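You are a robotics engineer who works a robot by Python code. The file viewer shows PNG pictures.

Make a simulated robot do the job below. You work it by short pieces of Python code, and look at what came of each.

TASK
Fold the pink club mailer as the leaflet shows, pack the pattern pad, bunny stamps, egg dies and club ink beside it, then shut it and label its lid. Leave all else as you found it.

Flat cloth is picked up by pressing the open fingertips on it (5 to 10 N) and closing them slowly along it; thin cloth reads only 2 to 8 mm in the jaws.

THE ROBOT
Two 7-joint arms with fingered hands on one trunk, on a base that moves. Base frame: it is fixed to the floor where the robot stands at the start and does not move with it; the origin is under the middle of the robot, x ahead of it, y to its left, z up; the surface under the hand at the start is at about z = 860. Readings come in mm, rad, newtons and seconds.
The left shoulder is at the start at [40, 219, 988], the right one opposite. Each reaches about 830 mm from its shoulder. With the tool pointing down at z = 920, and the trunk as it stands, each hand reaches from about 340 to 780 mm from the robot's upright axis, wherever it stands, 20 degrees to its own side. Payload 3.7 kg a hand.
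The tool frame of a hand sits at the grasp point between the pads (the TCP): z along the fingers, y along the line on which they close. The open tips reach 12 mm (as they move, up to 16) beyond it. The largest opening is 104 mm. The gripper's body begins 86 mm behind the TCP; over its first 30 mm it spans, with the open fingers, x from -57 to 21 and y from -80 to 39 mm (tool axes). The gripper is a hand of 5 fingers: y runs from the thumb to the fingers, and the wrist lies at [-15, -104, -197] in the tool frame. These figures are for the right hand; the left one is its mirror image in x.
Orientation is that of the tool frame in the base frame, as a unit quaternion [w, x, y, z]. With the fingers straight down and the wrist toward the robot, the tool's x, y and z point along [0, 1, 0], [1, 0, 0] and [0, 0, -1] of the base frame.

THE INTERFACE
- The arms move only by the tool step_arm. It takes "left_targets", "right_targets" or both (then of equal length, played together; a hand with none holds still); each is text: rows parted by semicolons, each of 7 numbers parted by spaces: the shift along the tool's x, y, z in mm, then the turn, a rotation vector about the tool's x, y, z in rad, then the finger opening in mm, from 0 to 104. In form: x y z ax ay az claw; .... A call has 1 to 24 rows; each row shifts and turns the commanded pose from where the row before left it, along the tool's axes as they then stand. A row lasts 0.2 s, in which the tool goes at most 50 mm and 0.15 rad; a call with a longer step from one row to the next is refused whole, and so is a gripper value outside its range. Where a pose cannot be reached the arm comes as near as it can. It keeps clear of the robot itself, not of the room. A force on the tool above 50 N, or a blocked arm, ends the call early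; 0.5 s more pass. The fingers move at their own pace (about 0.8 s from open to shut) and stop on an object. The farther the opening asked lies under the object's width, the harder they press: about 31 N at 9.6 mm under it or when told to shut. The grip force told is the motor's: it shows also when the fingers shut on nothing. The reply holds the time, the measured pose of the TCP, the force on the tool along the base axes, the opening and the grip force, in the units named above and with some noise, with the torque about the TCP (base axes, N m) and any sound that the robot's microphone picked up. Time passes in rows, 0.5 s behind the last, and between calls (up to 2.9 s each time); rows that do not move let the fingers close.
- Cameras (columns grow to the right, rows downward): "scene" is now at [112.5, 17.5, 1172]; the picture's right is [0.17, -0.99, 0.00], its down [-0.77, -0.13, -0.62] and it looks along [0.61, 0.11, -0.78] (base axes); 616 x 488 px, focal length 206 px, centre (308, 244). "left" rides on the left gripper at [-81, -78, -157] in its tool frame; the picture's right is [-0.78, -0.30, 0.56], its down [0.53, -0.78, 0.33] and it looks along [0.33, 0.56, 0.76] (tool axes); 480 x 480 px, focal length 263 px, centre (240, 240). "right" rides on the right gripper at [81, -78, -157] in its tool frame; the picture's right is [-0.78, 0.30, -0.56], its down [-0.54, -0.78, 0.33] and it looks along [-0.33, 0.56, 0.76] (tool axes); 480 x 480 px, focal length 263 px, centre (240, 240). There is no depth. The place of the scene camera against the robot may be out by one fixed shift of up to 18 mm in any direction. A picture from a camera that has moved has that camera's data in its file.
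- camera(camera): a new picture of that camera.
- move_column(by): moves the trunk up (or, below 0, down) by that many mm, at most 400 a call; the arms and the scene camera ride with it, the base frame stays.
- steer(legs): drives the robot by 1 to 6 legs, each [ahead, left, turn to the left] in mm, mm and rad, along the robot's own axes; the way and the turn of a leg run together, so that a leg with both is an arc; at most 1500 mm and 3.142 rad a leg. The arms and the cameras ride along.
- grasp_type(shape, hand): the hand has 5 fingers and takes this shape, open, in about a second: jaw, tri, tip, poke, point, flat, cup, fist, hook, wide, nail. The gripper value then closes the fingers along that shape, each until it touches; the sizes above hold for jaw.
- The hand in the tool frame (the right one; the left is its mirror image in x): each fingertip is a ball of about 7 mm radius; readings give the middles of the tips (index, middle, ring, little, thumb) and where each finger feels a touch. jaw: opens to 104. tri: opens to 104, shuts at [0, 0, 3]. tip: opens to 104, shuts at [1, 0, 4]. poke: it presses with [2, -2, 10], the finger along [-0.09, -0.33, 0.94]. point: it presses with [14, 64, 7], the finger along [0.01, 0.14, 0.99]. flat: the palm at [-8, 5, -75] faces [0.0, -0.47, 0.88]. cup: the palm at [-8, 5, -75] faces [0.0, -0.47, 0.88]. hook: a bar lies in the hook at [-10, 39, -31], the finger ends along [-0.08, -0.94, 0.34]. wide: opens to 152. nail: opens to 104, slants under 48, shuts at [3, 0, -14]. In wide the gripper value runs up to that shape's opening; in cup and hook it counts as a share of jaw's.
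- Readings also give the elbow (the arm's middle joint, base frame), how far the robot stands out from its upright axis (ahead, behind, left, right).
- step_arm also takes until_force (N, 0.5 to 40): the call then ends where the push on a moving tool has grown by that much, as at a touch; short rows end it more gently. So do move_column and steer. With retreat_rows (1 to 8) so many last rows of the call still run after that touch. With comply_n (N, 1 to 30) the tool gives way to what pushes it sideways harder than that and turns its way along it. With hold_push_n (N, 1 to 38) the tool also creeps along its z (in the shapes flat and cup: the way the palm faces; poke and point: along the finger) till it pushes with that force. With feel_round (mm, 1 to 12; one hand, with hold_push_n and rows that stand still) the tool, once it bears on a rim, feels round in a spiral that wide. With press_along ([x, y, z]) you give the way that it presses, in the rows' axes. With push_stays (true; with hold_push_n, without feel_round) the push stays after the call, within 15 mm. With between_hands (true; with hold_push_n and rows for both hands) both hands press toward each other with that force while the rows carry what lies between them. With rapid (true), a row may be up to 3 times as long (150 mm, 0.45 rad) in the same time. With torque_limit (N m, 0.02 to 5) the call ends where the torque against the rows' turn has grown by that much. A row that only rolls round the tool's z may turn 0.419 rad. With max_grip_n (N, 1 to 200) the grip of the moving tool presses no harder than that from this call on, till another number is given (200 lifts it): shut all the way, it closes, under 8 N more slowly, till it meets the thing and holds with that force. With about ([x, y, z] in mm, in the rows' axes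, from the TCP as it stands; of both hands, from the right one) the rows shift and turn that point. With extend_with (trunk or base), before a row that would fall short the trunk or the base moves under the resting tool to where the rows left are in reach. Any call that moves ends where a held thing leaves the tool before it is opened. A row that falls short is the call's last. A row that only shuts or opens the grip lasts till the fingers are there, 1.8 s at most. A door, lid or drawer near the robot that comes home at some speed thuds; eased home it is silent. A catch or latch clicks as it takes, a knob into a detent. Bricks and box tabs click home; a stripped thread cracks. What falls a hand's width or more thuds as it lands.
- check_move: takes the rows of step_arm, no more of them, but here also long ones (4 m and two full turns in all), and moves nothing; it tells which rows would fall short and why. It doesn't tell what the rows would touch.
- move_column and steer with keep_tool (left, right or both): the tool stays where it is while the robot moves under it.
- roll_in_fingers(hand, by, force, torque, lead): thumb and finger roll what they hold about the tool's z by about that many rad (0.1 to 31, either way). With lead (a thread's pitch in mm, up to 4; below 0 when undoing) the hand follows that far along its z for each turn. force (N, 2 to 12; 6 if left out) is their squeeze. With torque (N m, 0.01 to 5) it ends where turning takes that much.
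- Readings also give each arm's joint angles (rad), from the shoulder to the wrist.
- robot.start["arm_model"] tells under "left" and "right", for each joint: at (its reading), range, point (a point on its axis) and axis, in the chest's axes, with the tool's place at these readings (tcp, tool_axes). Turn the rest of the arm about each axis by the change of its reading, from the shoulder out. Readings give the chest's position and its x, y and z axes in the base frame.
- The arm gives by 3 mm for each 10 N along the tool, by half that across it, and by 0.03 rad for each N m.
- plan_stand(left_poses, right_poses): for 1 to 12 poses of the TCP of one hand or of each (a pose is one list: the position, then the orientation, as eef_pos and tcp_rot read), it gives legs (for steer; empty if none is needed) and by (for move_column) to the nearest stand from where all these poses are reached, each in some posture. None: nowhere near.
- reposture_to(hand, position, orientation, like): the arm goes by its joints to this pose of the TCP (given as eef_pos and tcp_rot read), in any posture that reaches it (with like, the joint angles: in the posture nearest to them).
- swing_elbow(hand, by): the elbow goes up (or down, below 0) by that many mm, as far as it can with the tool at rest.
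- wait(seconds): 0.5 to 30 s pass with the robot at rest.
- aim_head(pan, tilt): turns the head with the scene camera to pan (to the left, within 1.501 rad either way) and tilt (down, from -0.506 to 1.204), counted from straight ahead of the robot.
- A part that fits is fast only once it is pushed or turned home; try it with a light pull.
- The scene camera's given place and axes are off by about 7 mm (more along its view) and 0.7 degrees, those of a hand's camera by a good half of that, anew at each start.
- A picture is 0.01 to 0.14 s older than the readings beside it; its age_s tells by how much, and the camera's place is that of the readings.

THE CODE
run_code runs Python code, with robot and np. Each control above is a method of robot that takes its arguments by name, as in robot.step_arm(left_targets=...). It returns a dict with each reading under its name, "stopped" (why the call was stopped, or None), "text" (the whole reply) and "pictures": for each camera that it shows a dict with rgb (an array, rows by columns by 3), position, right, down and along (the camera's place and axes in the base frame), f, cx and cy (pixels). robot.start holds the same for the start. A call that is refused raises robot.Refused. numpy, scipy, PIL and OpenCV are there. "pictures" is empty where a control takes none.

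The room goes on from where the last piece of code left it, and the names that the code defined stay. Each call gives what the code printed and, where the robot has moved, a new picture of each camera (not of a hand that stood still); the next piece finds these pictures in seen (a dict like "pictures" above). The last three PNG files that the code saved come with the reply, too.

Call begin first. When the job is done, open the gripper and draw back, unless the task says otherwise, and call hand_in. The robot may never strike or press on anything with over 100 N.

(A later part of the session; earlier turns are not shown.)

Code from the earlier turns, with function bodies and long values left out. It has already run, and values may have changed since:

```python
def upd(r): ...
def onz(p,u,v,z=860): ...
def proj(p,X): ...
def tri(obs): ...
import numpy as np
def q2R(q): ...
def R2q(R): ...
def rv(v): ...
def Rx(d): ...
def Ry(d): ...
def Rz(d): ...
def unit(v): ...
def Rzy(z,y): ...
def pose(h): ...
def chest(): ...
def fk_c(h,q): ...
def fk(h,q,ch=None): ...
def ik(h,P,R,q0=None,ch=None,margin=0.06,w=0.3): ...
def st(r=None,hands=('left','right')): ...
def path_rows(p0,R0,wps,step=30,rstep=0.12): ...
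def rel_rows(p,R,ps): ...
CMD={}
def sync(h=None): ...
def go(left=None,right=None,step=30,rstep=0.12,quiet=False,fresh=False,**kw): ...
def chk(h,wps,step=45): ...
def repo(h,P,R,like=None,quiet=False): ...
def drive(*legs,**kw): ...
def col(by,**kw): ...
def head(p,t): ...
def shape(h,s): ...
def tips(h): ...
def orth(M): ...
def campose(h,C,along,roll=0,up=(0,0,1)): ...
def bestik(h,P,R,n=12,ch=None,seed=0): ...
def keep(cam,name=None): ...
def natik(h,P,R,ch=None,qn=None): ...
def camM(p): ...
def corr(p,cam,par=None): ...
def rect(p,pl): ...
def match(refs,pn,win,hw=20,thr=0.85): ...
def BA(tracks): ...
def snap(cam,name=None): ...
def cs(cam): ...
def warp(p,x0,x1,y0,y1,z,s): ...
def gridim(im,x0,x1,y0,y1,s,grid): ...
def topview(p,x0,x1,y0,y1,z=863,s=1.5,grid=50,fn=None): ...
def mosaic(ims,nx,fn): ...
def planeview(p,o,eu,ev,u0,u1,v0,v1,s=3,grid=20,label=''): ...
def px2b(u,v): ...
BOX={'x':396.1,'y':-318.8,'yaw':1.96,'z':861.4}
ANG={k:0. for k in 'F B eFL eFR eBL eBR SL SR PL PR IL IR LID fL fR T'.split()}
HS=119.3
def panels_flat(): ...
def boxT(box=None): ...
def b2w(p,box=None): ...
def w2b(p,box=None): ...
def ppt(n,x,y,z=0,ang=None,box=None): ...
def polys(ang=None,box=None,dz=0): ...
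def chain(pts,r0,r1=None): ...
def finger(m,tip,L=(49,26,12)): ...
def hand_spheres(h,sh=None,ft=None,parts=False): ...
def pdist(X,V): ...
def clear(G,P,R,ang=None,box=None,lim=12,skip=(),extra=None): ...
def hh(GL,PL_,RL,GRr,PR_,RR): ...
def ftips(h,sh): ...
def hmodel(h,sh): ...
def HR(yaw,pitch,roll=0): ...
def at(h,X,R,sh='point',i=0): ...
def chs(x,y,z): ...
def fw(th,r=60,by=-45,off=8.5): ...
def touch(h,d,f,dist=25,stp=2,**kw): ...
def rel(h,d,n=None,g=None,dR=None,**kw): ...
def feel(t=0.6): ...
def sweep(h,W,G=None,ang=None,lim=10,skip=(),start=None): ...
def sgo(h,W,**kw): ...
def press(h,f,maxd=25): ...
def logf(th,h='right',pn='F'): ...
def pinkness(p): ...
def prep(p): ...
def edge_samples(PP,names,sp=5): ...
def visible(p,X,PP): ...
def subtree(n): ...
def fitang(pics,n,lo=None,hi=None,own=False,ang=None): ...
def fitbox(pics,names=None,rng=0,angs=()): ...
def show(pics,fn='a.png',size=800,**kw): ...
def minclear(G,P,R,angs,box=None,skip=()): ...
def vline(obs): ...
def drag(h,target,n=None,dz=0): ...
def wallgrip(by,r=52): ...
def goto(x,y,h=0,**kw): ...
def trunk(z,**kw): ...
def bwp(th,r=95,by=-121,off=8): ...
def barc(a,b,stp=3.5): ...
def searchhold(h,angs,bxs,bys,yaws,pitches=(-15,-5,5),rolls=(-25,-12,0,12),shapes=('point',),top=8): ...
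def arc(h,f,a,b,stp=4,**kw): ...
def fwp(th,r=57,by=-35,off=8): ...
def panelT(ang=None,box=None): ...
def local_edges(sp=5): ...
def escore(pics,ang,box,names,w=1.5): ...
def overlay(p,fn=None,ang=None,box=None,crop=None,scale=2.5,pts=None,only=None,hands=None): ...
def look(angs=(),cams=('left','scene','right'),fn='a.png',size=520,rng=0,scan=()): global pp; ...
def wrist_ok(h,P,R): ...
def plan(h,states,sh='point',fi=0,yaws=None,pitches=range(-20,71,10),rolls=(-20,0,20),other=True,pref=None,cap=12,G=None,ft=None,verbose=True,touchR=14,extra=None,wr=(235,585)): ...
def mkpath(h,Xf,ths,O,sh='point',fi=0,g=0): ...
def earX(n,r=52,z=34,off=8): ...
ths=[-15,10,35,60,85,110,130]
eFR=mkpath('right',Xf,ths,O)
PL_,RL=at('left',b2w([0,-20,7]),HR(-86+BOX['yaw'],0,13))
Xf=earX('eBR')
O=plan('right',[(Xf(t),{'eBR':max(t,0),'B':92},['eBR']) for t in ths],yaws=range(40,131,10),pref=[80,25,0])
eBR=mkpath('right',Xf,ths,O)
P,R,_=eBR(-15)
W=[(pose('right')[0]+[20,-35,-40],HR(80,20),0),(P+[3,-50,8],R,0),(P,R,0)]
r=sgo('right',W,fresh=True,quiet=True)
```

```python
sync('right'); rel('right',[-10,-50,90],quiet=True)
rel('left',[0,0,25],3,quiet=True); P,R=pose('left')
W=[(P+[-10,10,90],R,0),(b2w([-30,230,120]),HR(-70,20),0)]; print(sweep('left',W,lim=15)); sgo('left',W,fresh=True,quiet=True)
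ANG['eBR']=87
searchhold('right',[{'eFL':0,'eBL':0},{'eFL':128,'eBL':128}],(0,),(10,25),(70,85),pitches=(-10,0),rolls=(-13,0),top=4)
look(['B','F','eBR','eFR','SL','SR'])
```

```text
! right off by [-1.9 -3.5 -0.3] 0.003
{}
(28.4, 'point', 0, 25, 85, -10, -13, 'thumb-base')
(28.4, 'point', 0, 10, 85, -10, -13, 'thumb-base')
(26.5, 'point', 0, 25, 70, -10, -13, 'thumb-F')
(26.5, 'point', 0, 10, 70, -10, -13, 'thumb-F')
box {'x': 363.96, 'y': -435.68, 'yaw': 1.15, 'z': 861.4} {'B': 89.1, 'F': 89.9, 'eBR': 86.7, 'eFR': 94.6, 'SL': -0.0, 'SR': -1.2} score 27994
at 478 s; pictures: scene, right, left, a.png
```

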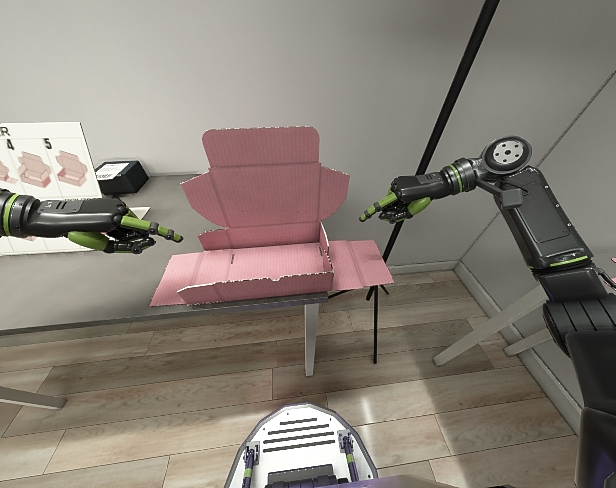

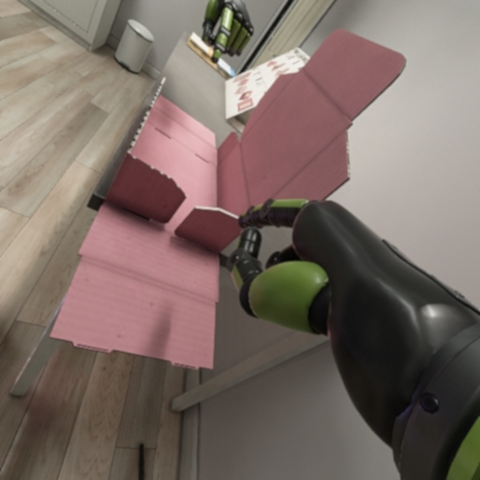

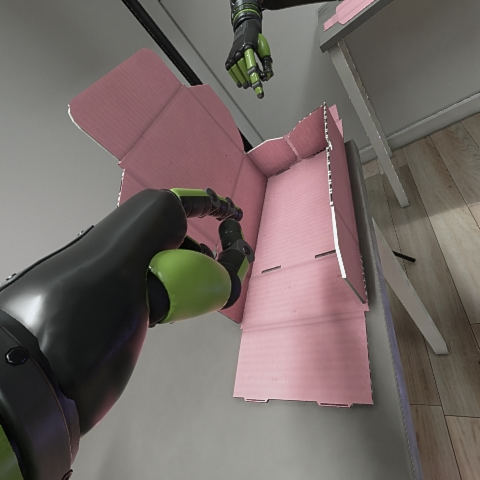

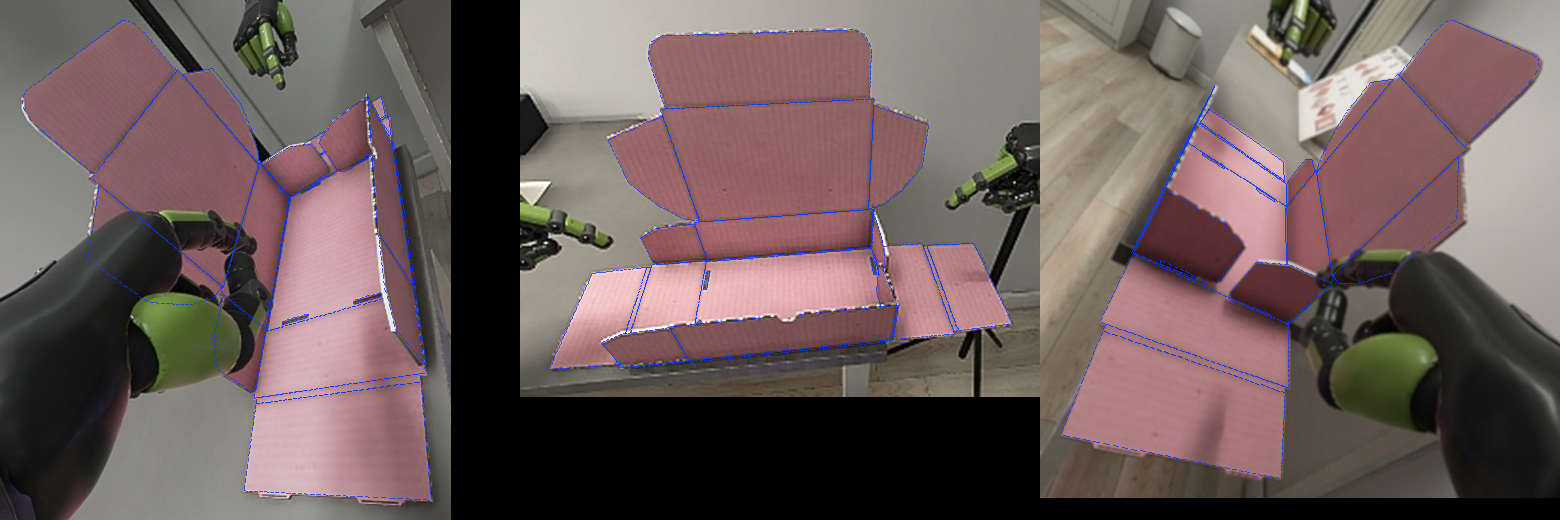

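```python
def hold(h,bx,by,yaw,pitch,roll,f=11,up=100):
    P,R=at(h,b2w([bx,by,7]),HR(yaw+BOX['yaw'],pitch,roll)); W=[(P+[0,0,up],R,0),(P+[0,0,12],R,0)]
    sw=sweep(h,W,lim=8); print(sw)
    if any(v<3 for v in sw.values()): print('NOT RUN'); return None
    r=sgo(h,W,fresh=True,quiet=True)
    if r: press(h,f)
    return r
hold('right',0,15,80,-5,-10)
Xf=earX('eFL'); O=plan('left',[(Xf(t),{'eFL':max(t,0),'F':91},['eFL']) for t in ths],yaws=range(-130,-19,10),pref=[-70,22,0]); eFL=mkpath('left',Xf,ths,O)
Xf=earX('eBL'); O=plan('left',[(Xf(t),{'eBL':max(t,0),'eFL':90},['eBL']) for t in ths],yaws=range(-130,-39,10),pref=[-80,22,0]); eBL=mkpath('left',Xf,ths,O)
```

```text
{}
  ! right off by [-0.5 -0.7 13.6] 0.002
touch right stopped in row 10 (right hand): the force on the tool changed by as much as was asked; the commanded pose now lies on the row's line, as far along as the tool got tip [ 362.5 -421.1  869.9] F [-0.7, 0.0, 0.0] {}
  ! right off by [0.2 0.3 3.5] 0.012
  ! right off by [1.  1.4 4.2] 0.018
  ! right off by [0.2 0.9 4.9] 0.024
press right [-0.95, -2.75, 9.61] [-1.4 14.9  7.3]
0 [-60.  20.   0.] clear 22.7 eFL:index wrist 284
1 [-60.  20.   0.] clear 12.2 eFL:index wrist 305
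2 [-70.  20.   0.] clear 14.3 eFL:index wrist 358
3 [-70.  20.   0.] clear 16.3 eFL:index wrist 367
4 [-70.  20.   0.] clear 16.8 eFL:index wrist 368
5 [-70.  20.   0.] clear 15.7 eFL:index wrist 360
6 [-70.  20.   0.] clear 13.3 eFL:index wrist 349
0 [-90.  20.   0.] clear 15.1 eBL:thumb wrist 571
1 [-100.   20.    0.] clear 10.2 eBL:index wrist 585
2 [-90.  20.   0.] clear 13.0 eBL:index wrist 528
3 [-80.  20.   0.] clear 14.8 eBL:index wrist 471
4 [-80.  20.   0.] clear 16.7 eBL:index wrist 455
5 [-80.  20.   0.] clear 16.9 eBL:index wrist 448
6 [-70.  20.   0.] clear 14.7 fL:little wrist 411
at 488 s; pictures: scene, right
```

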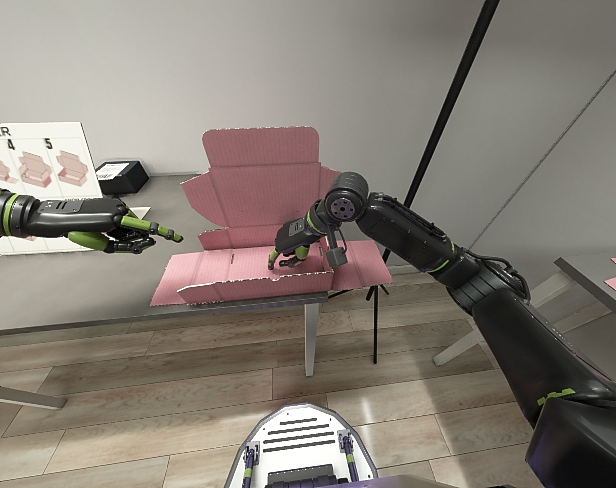

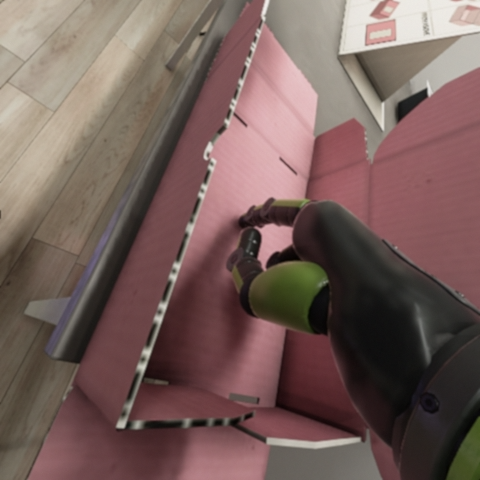

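```python
P,R,_=eFL(-15); W=[(P+[-12,40,70],R,0),(P+[-8,15,10],R,0),(P,R,0)]
print(sweep('left',W,lim=15)); print(chk('left',W+[eFL(t) for t in range(0,131,15)]))
r=sgo('left',W,fresh=True,quiet=True)
if r:
    go(left=[(P,R,0)],fresh=True,quiet=True); arc('left',eFL,-15,45,5); logf(45,'left','eFL')
    arc('left',eFL,45,125,5); logf(125,'left','eFL'); ANG['eFL']=125; look(['F','eFL'],fn='b.png')
    arc('left',eFL,125,65,6); upd(robot.wait(seconds=2)); ANG['eFL']=90; look(['F','eFL','eFR'],scan=[('eFL',70,120)])
```

```text
{'index-eFL': 12.0}
every row is in reach
left fingertips at the last pose, as now bent (base frame): [[335.0, -338.0, 894.0], [327.0, -250.0, 924.0], [341.0, -240.0, 929.0], [352.0, -235.0, 932.0], [318.0, -302.0, 908.0]]
  ! left off by [2.9 0.5 0.2] 0.005
  ! left off by [2.2 0.9 0.8] 0.007
45 F [-0.65  1.03  0.11] M 0.066 contact [-37.8 155.   30.9] 1 other [0.2, -0.82, 9.34] {}
125 F [0.44 0.48 0.12] M 0.036 contact [-31.5  87.5  28.5] 1 other [0.34, -0.23, 9.68] {}
box {'x': 364.2, 'y': -435.48, 'yaw': 1.12, 'z': 861.4} {'F': 92.8, 'eFL': 125.6} score 22530
  ! left off by [ 2.7  1.  -1. ] 0.007
('eFL', 87.1, 2079, 929)
box {'x': 364.48, 'y': -434.71, 'yaw': 1.01, 'z': 861.4} {'F': 92.0, 'eFL': 88.5, 'eFR': 92.0} score 22734
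at 505 s; pictures: scene, right, left, b.png, a.png
```

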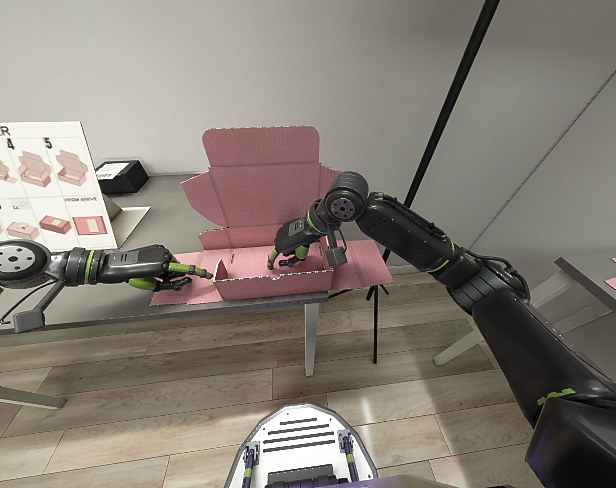

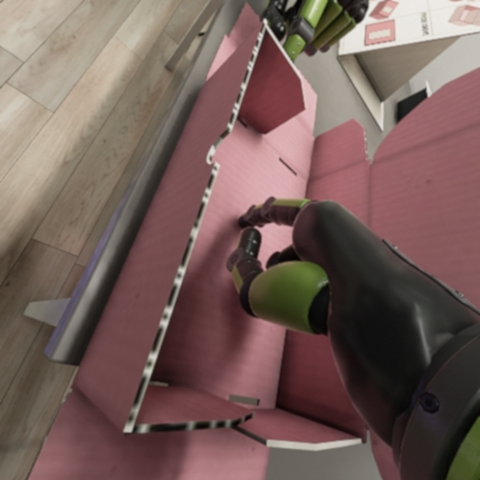

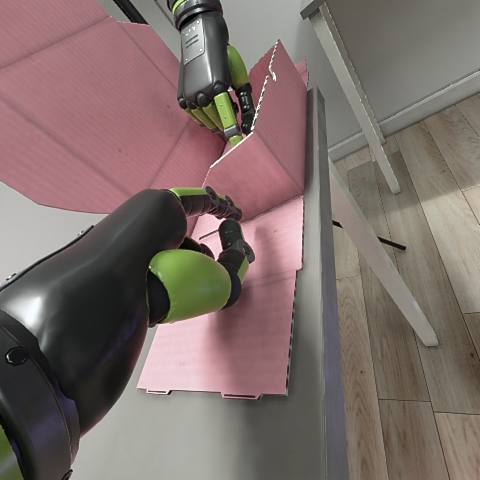

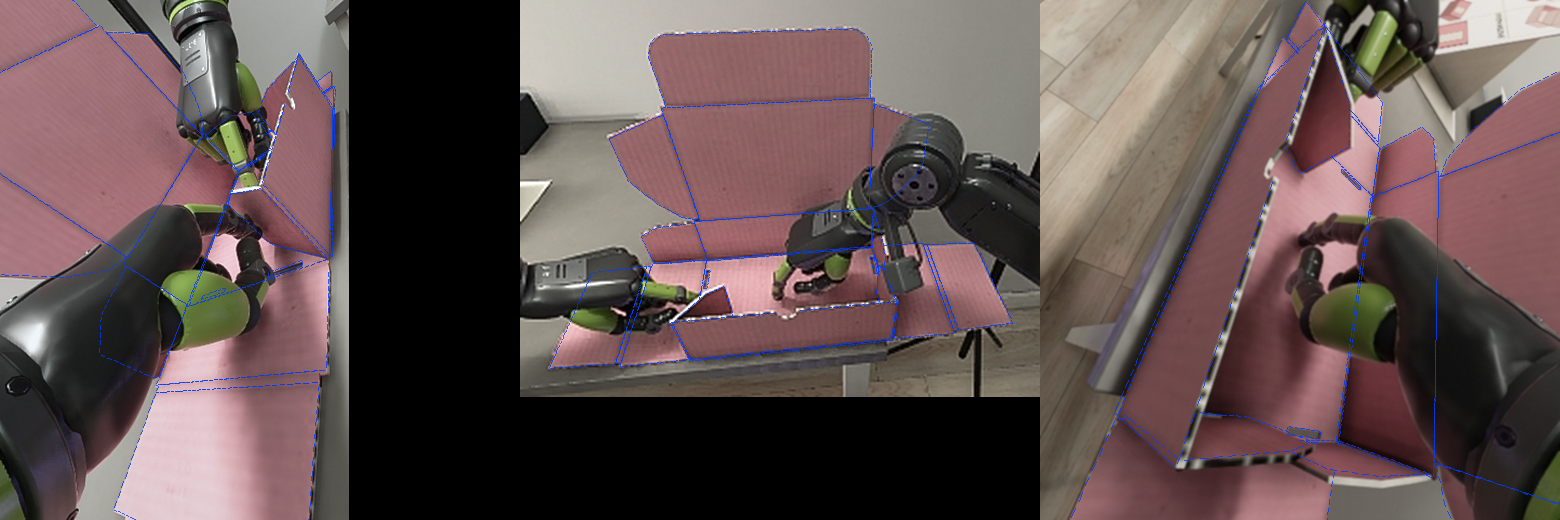

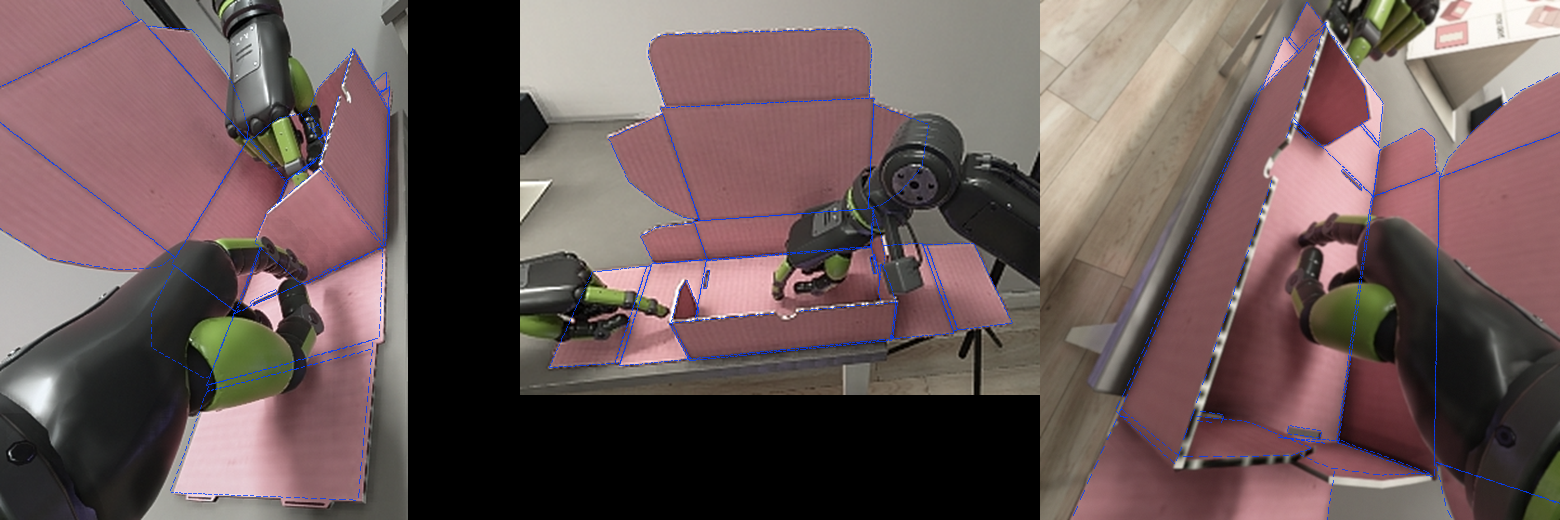

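```python
P,R,_=eBL(-15)
W=[(*at('left',b2w([0,185,85]),HR(-78,18)),0),(*at('left',b2w([100,192,88]),HR(-84,15)),0),(*at('left',b2w([102,180,50]),HR(-88,18)),0),(P,R,0)]
print(sweep('left',W,lim=25)); print(sweep('left',[eBL(t) for t in(0,10,20,40)],lim=25,start=(P,R),skip=('eBL','SL','PL','IL','table'))); print(chk('left',W+[eBL(t) for t in range(0,131,15)]))
```

```text
{'index-eFL': 24.4, 'index-eBL': 12.8, 'thumb-eBL': 14.0, 'thumb-table': 24.6, 'wrist-leaf': 24.0}
{'wrist-leaf': 15.2}
every row is in reach
left fingertips at the last pose, as now bent (base frame): [[390.0, -336.0, 896.0], [391.0, -248.0, 925.0], [405.0, -239.0, 930.0], [416.0, -234.0, 933.0], [376.0, -298.0, 910.0]]
at 505 s; pictures: scene
```

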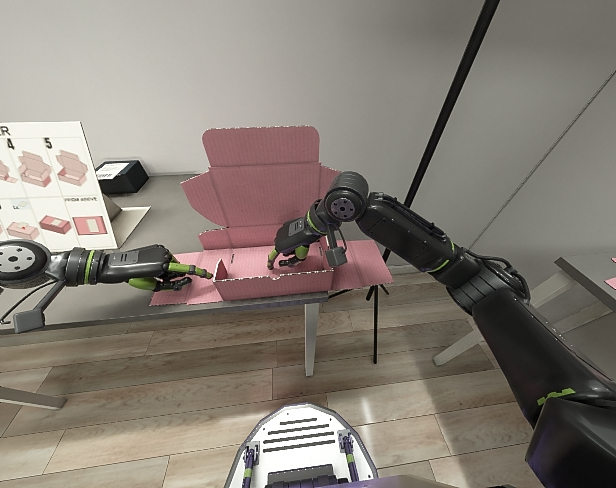

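```python
O=np.array([[-80,10,0],[-86,10,0],[-85,15,0],[-80,20,0],[-80,20,0],[-77,20,0],[-70,20,0]],float); eBL=mkpath('left',earX('eBL'),ths,O)
P,R,_=eBL(-15)
W=[(*at('left',b2w([0,185,85]),HR(-78,15)),0),(*at('left',b2w([102,192,90]),HR(-78,8)),0),(*at('left',b2w([108,182,50]),HR(-80,8)),0),(P,R,0)]
sw=sweep('left',W,lim=45); print(sw); print(sweep('left',[eBL(t) for t in(0,10,20,40)],lim=45,start=(P,R),skip=('eBL','SL','PL','IL','table')))
r=sgo('left',W,fresh=True,quiet=True) if min(sw.values())>2 else None
if r:
    go(left=[(P,R,0)],fresh=True,quiet=True); arc('left',eBL,-15,45,5); logf(45,'left','eBL')
    arc('left',eBL,45,126,5); logf(126,'left','eBL'); ANG['eBL']=125; look(['B','eBL'],fn='b.png')
    arc('left',eBL,126,65,6); upd(robot.wait(seconds=2)); ANG['eBL']=90; look(['B','eBL','eBR'],scan=[('eBL',70,120)])
```

```text
{'index-base': 41.0, 'index-eFL': 23.8, 'index-SL': 29.3, 'index-table': 28.9, 'middle-SL': 44.4, 'middle-PL': 43.0, 'middle-IL': 42.1, 'middle-table': 45.0, 'ring-IL': 44.0, 'thumb-SL': 27.5, 'thumb-PL': 26.2, 'thumb-IL': 25.9, 'thumb-table': 28.8, 'index-eBL': 11.6, 'index-fL': 23.9, 'thumb-eBL': 6.5, 'middle-eBL': 36.6, 'index-B': 44.5, 'index-PL': 42.8}
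{'index-B': 43.8, 'index-fL': 36.1}
  ! left off by [-0.2 -1.4  2.3] 0.007
45 F [0.9  0.49 0.23] M 0.050 contact [ 42.5 153.9  28.8] 1 other [-0.59, -0.29, 9.68] {}
  ! left off by [ 1.2  1.1 -2.9] 0.006
126 F [-0.35  0.62  0.3 ] M 0.035 contact [37.5 89.7 27.1] 1 other [-0.17, -0.72, 9.95] {}
box {'x': 364.49, 'y': -435.18, 'yaw': 1.08, 'z': 861.4} {'B': 88.9, 'eBL': 125.0} score 23430
  ! left off by [ 0.9 -1.5 -2.6] 0.011
('eBL', 85.3, 1905, 855)
box {'x': 364.18, 'y': -434.8, 'yaw': 1.22, 'z': 861.4} {'B': 88.5, 'eBL': 86.3, 'eBR': 83.9} score 24560
at 521 s; pictures: scene, right, left, b.png, a.png
```

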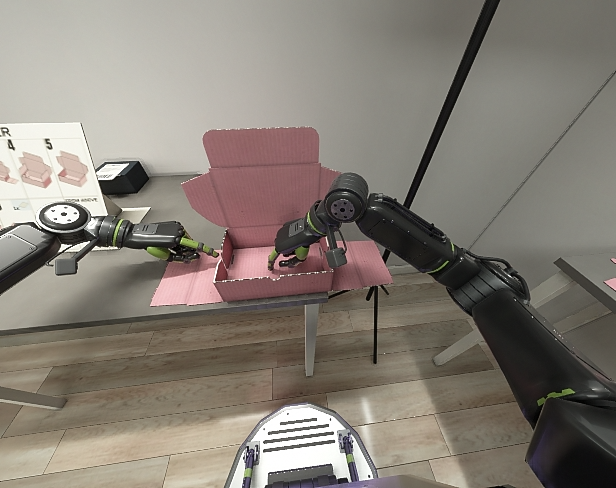

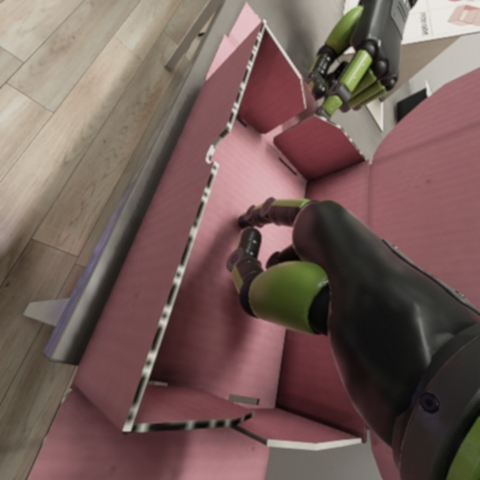

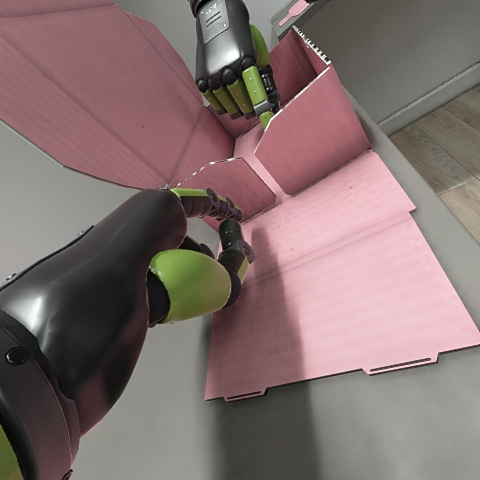

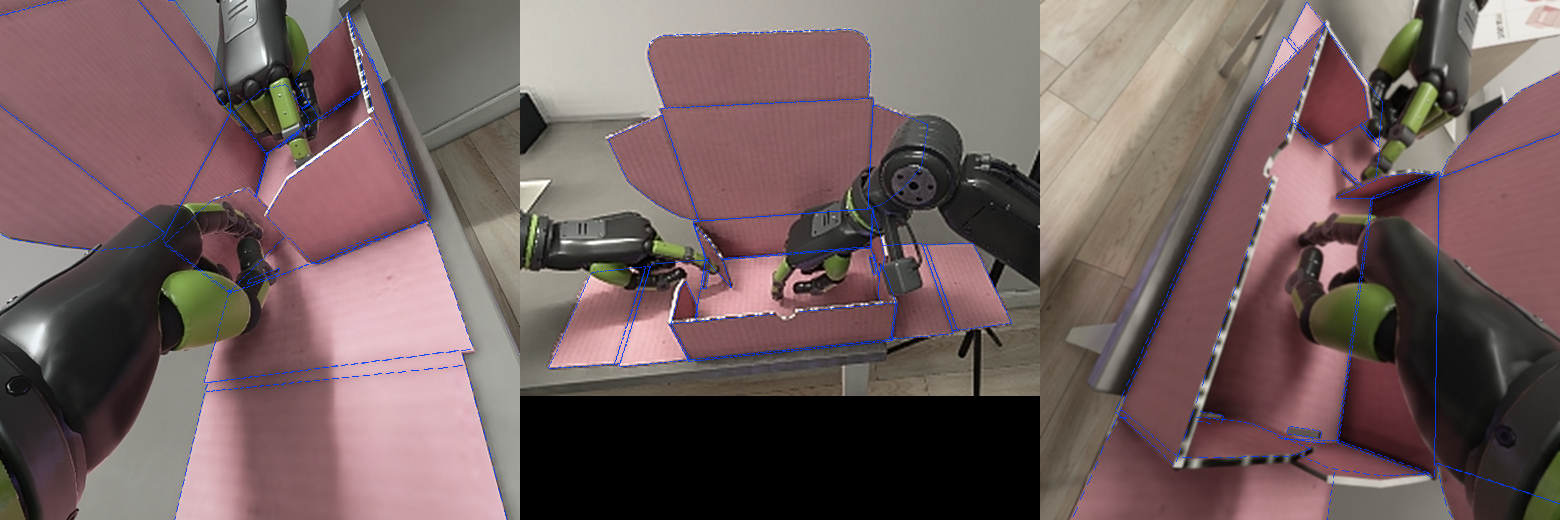

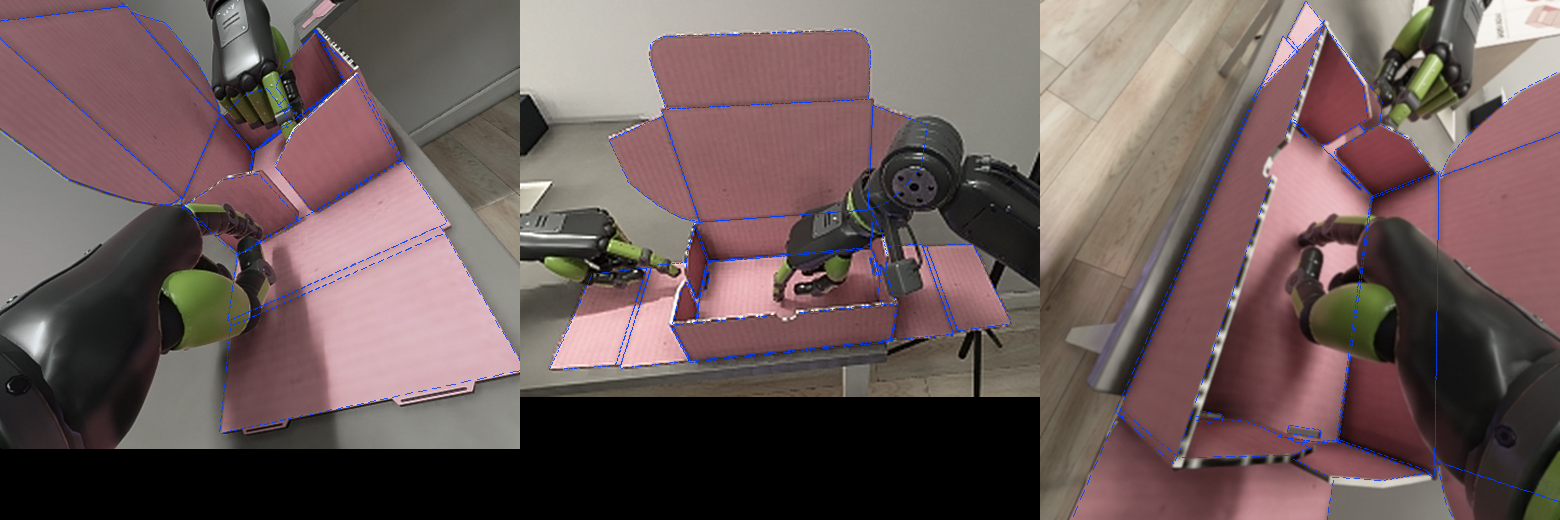

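```python
arc('left',eBL,65,130,6); upd(robot.wait(seconds=0.5)); arc('left',eBL,130,65,6); upd(robot.wait(seconds=1))
sync('left'); go(left=[(*at('left',b2w([0,190,130]),HR(-70,12)),0)],quiet=True)
rel('right',[0,0,25],3,quiet=True); P,R=pose('right')
W=[(P+[-8,0,95],R,0),(*at('right',b2w([-10,-190,140]),HR(75,15)),0)]; print(sweep('right',W,lim=15)); sgo('right',W,fresh=True,quiet=True)
look(['B','F','eBR','eFR','eBL','eFL'])
```

```text
{}
  ! right off by [-2.2  0.5 -3.7] 0.005
box {'x': 363.21, 'y': -436.41, 'yaw': 1.13, 'z': 861.4} {'B': 86.2, 'F': 92.3, 'eBR': 84.9, 'eFR': 92.8, 'eBL': 95.5, 'eFL': 87.9} score 29167
at 534 s; pictures: scene, right, left, a.png
```

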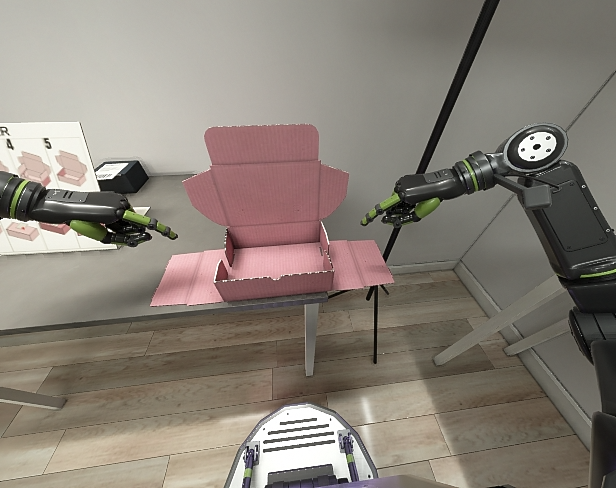

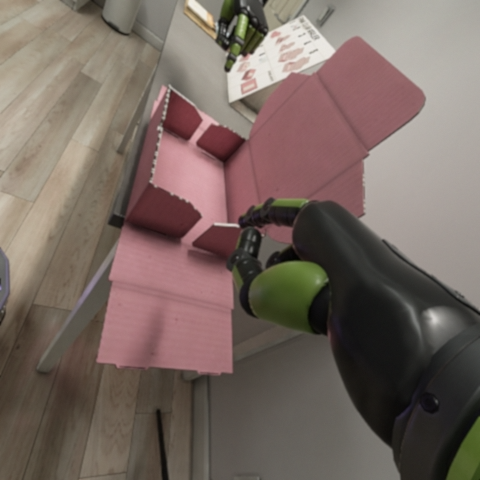

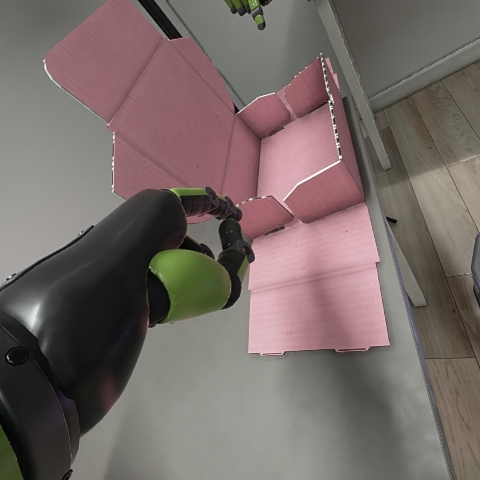

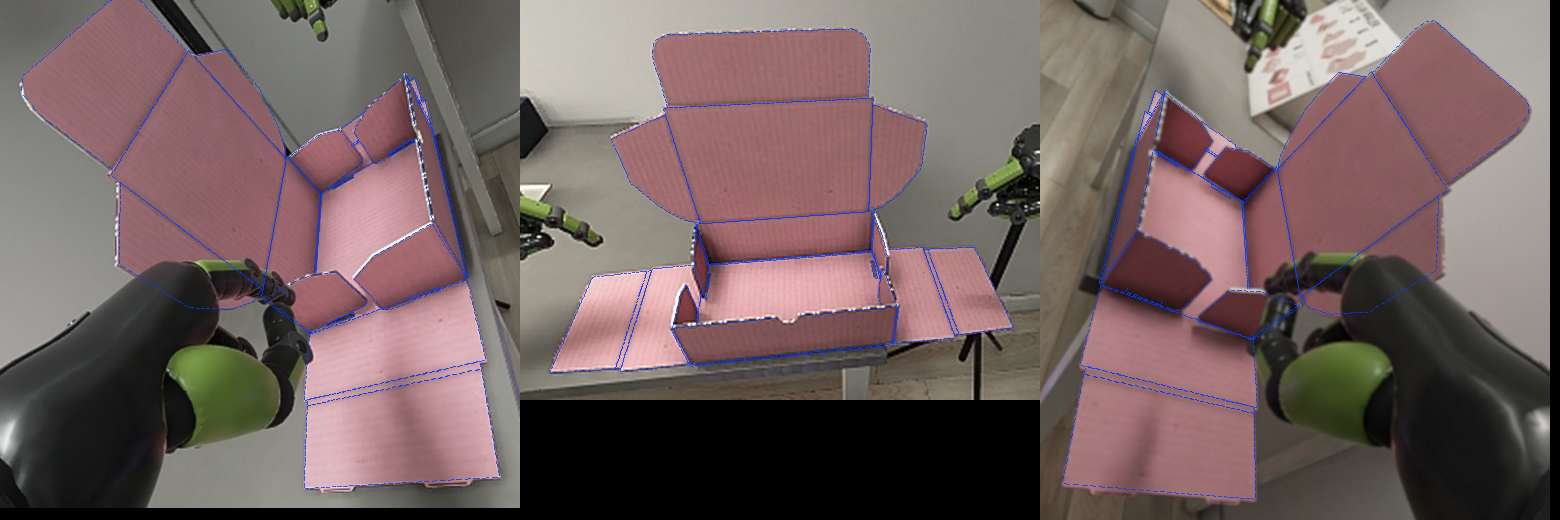

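```python
hold('left',0,-15,-80,-5,10)
def sideX(n,r=60,bx=0,off=8):
    sy=1 if n[1]=='L' else -1
    return lambda t: ppt(n,bx,sy*(HS+r),-off,{n:t})
ths=[-15,0,20,45,70,92]
Xf=sideX('SR'); O=plan('right',[(Xf(t),{'SR':max(t,0)},['SR']) for t in ths],yaws=range(30,101,10),pitches=range(20,101,10),rolls=(0,),pref=[65,55,0],cap=8); SRf=mkpath('right',Xf,ths,O)
P,R,_=SRf(-15)
W=[(*at('right',b2w([0,-310,100]),HR(65,30)),0),(*at('right',b2w([0,-305,-35]),HR(60,75)),0),(P+[0,-40,-8],R,0),(P,R,0)]
print(sweep('right',W,lim=20)); print(chk('right',W+[SRf(t) for t in range(0,93,13)]))
for w in W:
    q=natik('right',w[0],w[1]); print(q,np.round(fk('right',q[0])[2][3:]).tolist())
```

```text
{}
  ! left off by [1.2 1.7 2.5] 0.005
  ! left off by [-3.5  0.6 11.5] 0.0
touch left stopped in row 10 (left hand): the force on the tool changed by as much as was asked; the commanded pose now lies on the row's line, as far along as the tool got tip [ 361.4 -448.6  869.6] F [0.3, -0.5, 1.9] {'left_touch': [[-17.0, 67.3, 5.9], None, None, None, None]}
  ! left off by [ 1.6 -0.5  2.2] 0.016
  ! left off by [ 1.9 -0.3  3.8] 0.022
  ! left off by [ 0.8 -0.2  4.8] 0.026
press left [-0.23, 3.58, 10.33] [ -0.8 -12.    9.1]
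0 [30. 90.  0.] clear 17.9 PR:index wrist 498
1 [ 30. 100.   0.] clear 4.6 PR:index wrist 525
2 [ 40. 100.   0.] clear 6.6 PR:index wrist 522
3 [50. 90.  0.] clear 8.2 PR:index wrist 487
4 [50. 80.  0.] clear 8.2 PR:index wrist 437
5 [50. 80.  0.] clear 1.8 eBR:index wrist 427
{'index-IR': 17.2, 'index-PR': 16.0, 'index-SR': 14.3}
every row is in reach
right fingertips at the last pose, as now bent (base frame): [[365.0, -562.0, 920.0], [339.0, -630.0, 862.0], [347.0, -644.0, 860.0], [354.0, -655.0, 861.0], [342.0, -585.0, 893.0]]
(array([ 0.327,  0.987,  0.135,  1.566,  2.012, -1.453, -1.032]), 0.0, 0.0, 0.55) [[25.0, -939.0, 935.0], [113.0, -963.0, 964.0], [293.0, -980.0, 1048.0], [314.0, -934.0, 1027.0]]
(array([ 0.411,  0.843, -0.838,  0.832,  0.146,  1.534,  0.863]), 0.0, 0.0, 0.47) [[52.0, -900.0, 893.0], [119.0, -931.0, 832.0], [278.0, -958.0, 715.0], [303.0, -914.0, 736.0]]
(array([-0.001,  0.56 , -0.498,  1.287,  0.344,  1.17 ,  0.236]), 0.0, 0.0, 0.84) [[-32.0, -833.0, 818.0], [43.0, -823.0, 758.0], [211.0, -775.0, 662.0], [249.0, -753.0, 695.0]]
(array([-0.008,  0.51 , -0.521,  1.364,  0.337,  1.092,  0.162]), 0.0, 0.0, 0.91) [[-34.0, -818.0, 810.0], [42.0, -800.0, 754.0], [211.0, -735.0, 670.0], [249.0, -713.0, 703.0]]
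at 544 s; pictures: scene, left
```

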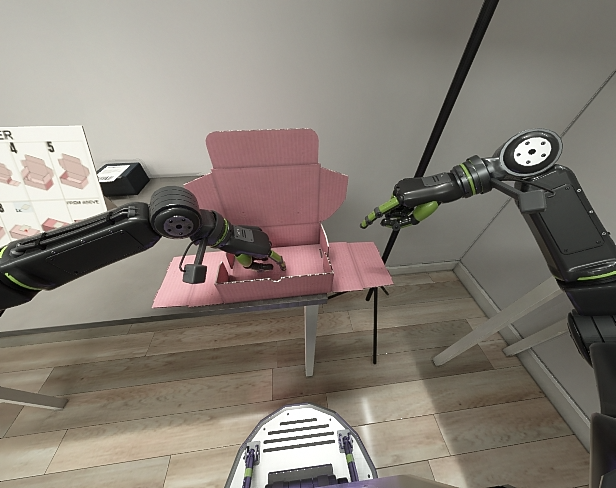

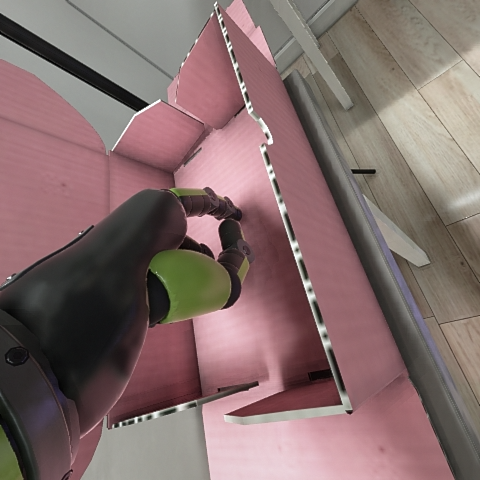

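```python
print('side table corner',onz(cs('scene'),556,258,860),onz(cs('scene'),556,258,760))
O=np.array([[45,88,0],[45,88,0],[50,85,0],[55,75,0],[60,62,0],[65,50,0]],float); SRf=mkpath('right',sideX('SR',r=62),ths,O)
P,R,_=SRf(-15)
W=[(*at('right',b2w([-105,-230,90]),HR(70,30)),0),(*at('right',b2w([-108,-230,-35]),HR(55,75)),0),(P+[-30,-30,-14],R,0),(P,R,0)]
sw=sweep('right',W,lim=20); print(sw); t=chk('right',W+[SRf(t) for t in range(0,93,13)]); print(t)
if min(sw.values())>4 and t.startswith('every'):
    go(right=W,fresh=True,quiet=True); go(right=[(P,R,0)],fresh=True,quiet=True)
    arc('right',SRf,-15,25,4); logf(25,'right','SR'); arc('right',SRf,25,55,4); logf(55,'right','SR'); ANG['SR']=55; look(['SR','IR','B','eBR'])
```

```text
side table corner [  333.451 -1170.486   860.   ] [  403.045 -1337.438   760.   ]
{'index-SR': 14.3, 'index-PR': 15.4, 'index-IR': 16.7}
every row is in reach
right fingertips at the last pose, as now bent (base frame): [[365.0, -562.0, 922.0], [349.0, -652.0, 905.0], [360.0, -664.0, 906.0], [369.0, -672.0, 909.0], [344.0, -598.0, 914.0]]
25 F [-0.06 -0.02 -2.85] M 0.153 contact [   0.2 -173.    24.2] 1 other [-0.19, 0.37, 9.52] {}
55 F [-0.1  -1.12 -1.53] M 0.111 contact [  -0.4 -155.7   49.5] 1 other [0.53, 0.7, 9.49] {}
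box {'x': 363.73, 'y': -437.29, 'yaw': 1.17, 'z': 861.4} {'SR': 55.5, 'IR': 4.1, 'B': 86.1, 'eBR': 84.8} score 24220
at 557 s; pictures: scene, right, a.png
```

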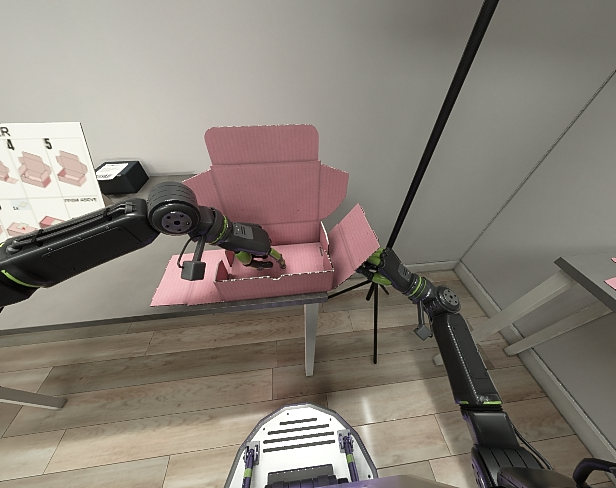

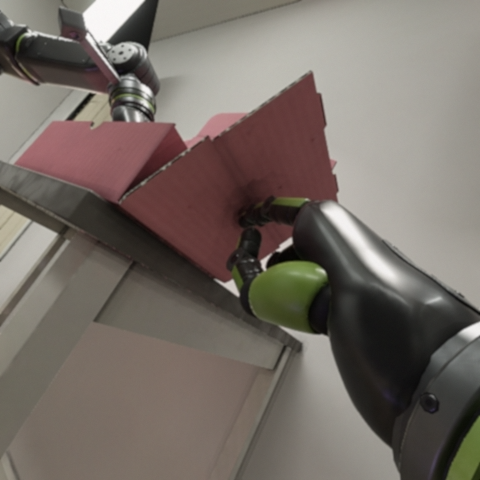

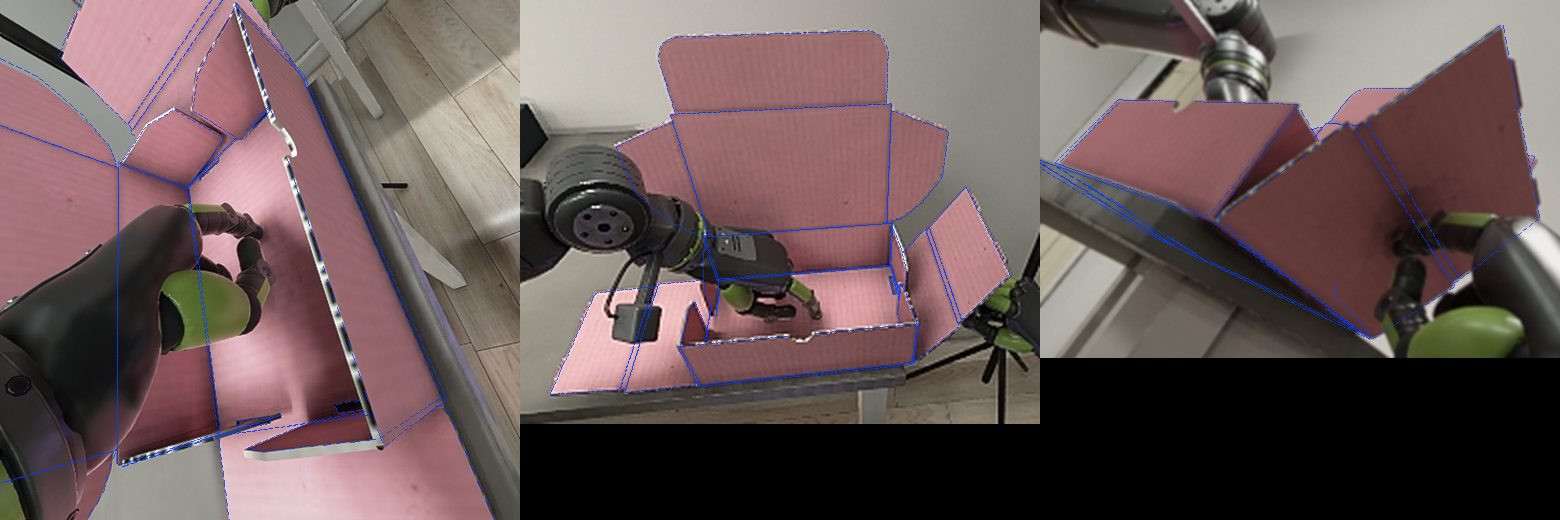

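```python
arc('right',SRf,55,78,4); logf(78,'right','SR'); arc('right',SRf,78,88,3); logf(88,'right','SR'); arc('right',SRf,88,92,2); logf(92,'right','SR')
ANG.update(SR=89,eBR=90); look(['SR','IR','B','F','eBR','eFR'],size=800,cams=('left','scene'))
```

```text
78 F [ 0.44 -1.94 -0.17] M 0.122 contact [  -1.2 -132.4   61.5] 1 other [-0.34, 1.67, 9.6] {}
88 F [-0.01 -1.36  0.4 ] M 0.085 contact [  -2.8 -121.5   63.5] 1 other [0.0, 1.13, 9.39] {}
  ! right off by [-0.9 -4.1  1.5] 0.013
92 F [-0.15 -5.79 -0.35] M 0.363 contact [  -0.9 -120.9   62.7] 1 other [0.05, 1.94, 10.19] {}
box {'x': 364.08, 'y': -435.87, 'yaw': 1.21, 'z': 861.4} {'SR': 88.2, 'IR': 7.2, 'B': 85.5, 'F': 91.6, 'eBR': 89.9, 'eFR': 94.9} score 19725
at 564 s; pictures: scene, right, a.png
```

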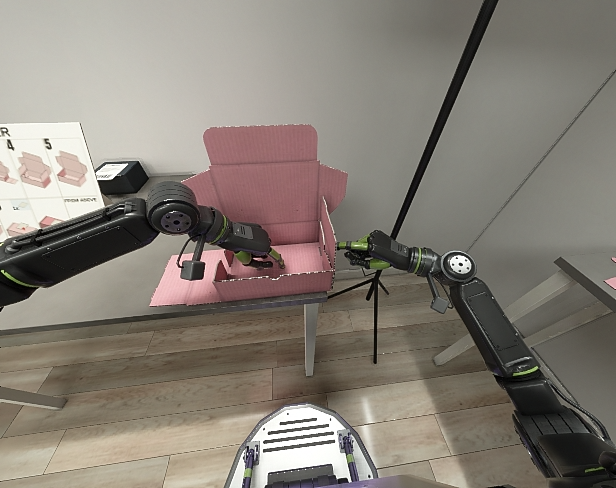

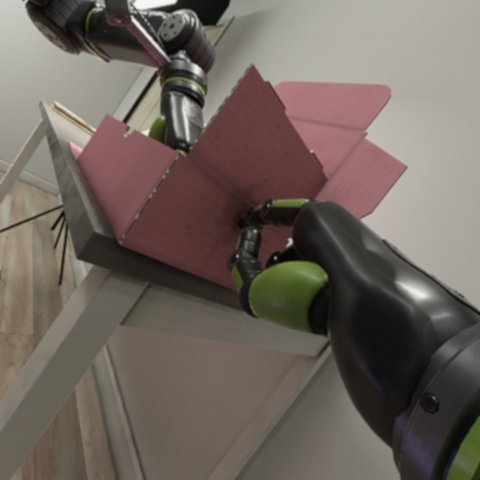

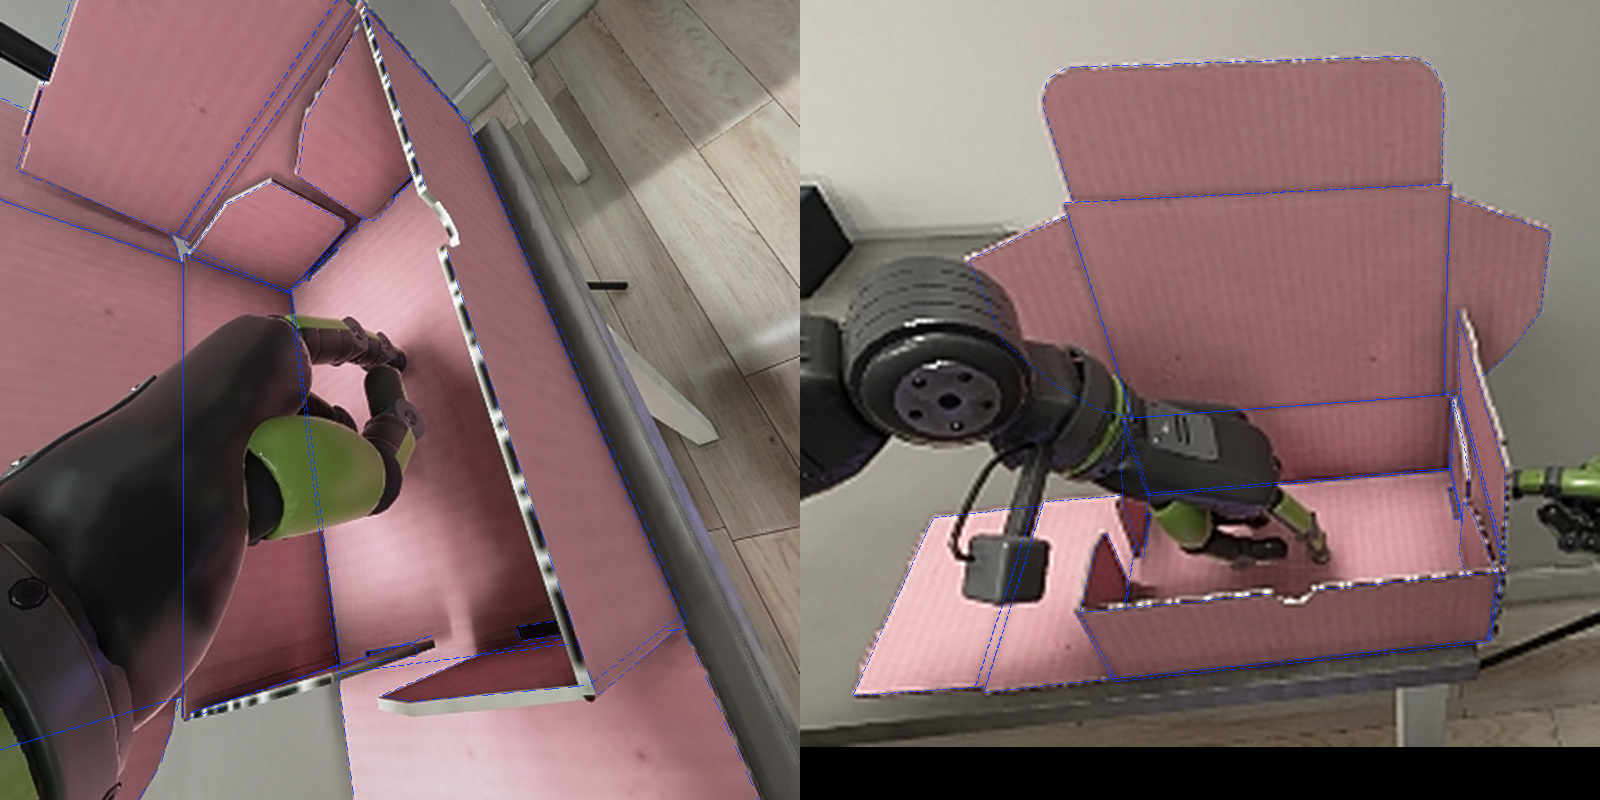

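```python
arc('right',SRf,92,40,5); sync('right'); P,R=pose('right')
ANG.update(SR=56); pp=[snap('left'),snap('scene')]; print(fitang(pp,'SR',45,75))
W=[(P+[-20,-70,0],R,0),(*at('right',b2w([-60,-290,110]),HR(70,30)),0),(*at('right',b2w([-100,-230,200]),HR(50,15)),0)]
print(sweep('right',W,lim=20)); sgo('right',W,fresh=True,quiet=True)
rel('left',[0,0,25],3,quiet=True); P,R=pose('left')
W=[(P+[-8,0,95],R,0),(*at('left',b2w([-30,230,170]),HR(-65,15)),0)]; print(sweep('left',W,lim=15)); sgo('left',W,fresh=True,quiet=True)
shape('right','jaw')
look(['SR','IR','B','F','eBR','eFR','eBL','eFL'])
```

```text
('SR', 59.8, 2501, 680)
{}
  ! right off by [-2.6 -0.4 -3.7] 0.008
{}
right jaw [[6.0, 57.0, 3.1], [-10.8, 54.6, 4.8], [-28.0, 50.0, 2.2], [-42.5, 47.1, -14.5], [1.6, -52.3, 4.1]] 96.6 None
box {'x': 363.35, 'y': -435.84, 'yaw': 1.09, 'z': 861.4} {'SR': 58.5, 'IR': 10.0, 'B': 86.0, 'F': 92.1, 'eBR': 97.3, 'eFR': 93.2, 'eBL': 93.8, 'eFL': 88.2} score 26016
at 577 s; pictures: scene, right, left, a.png
```

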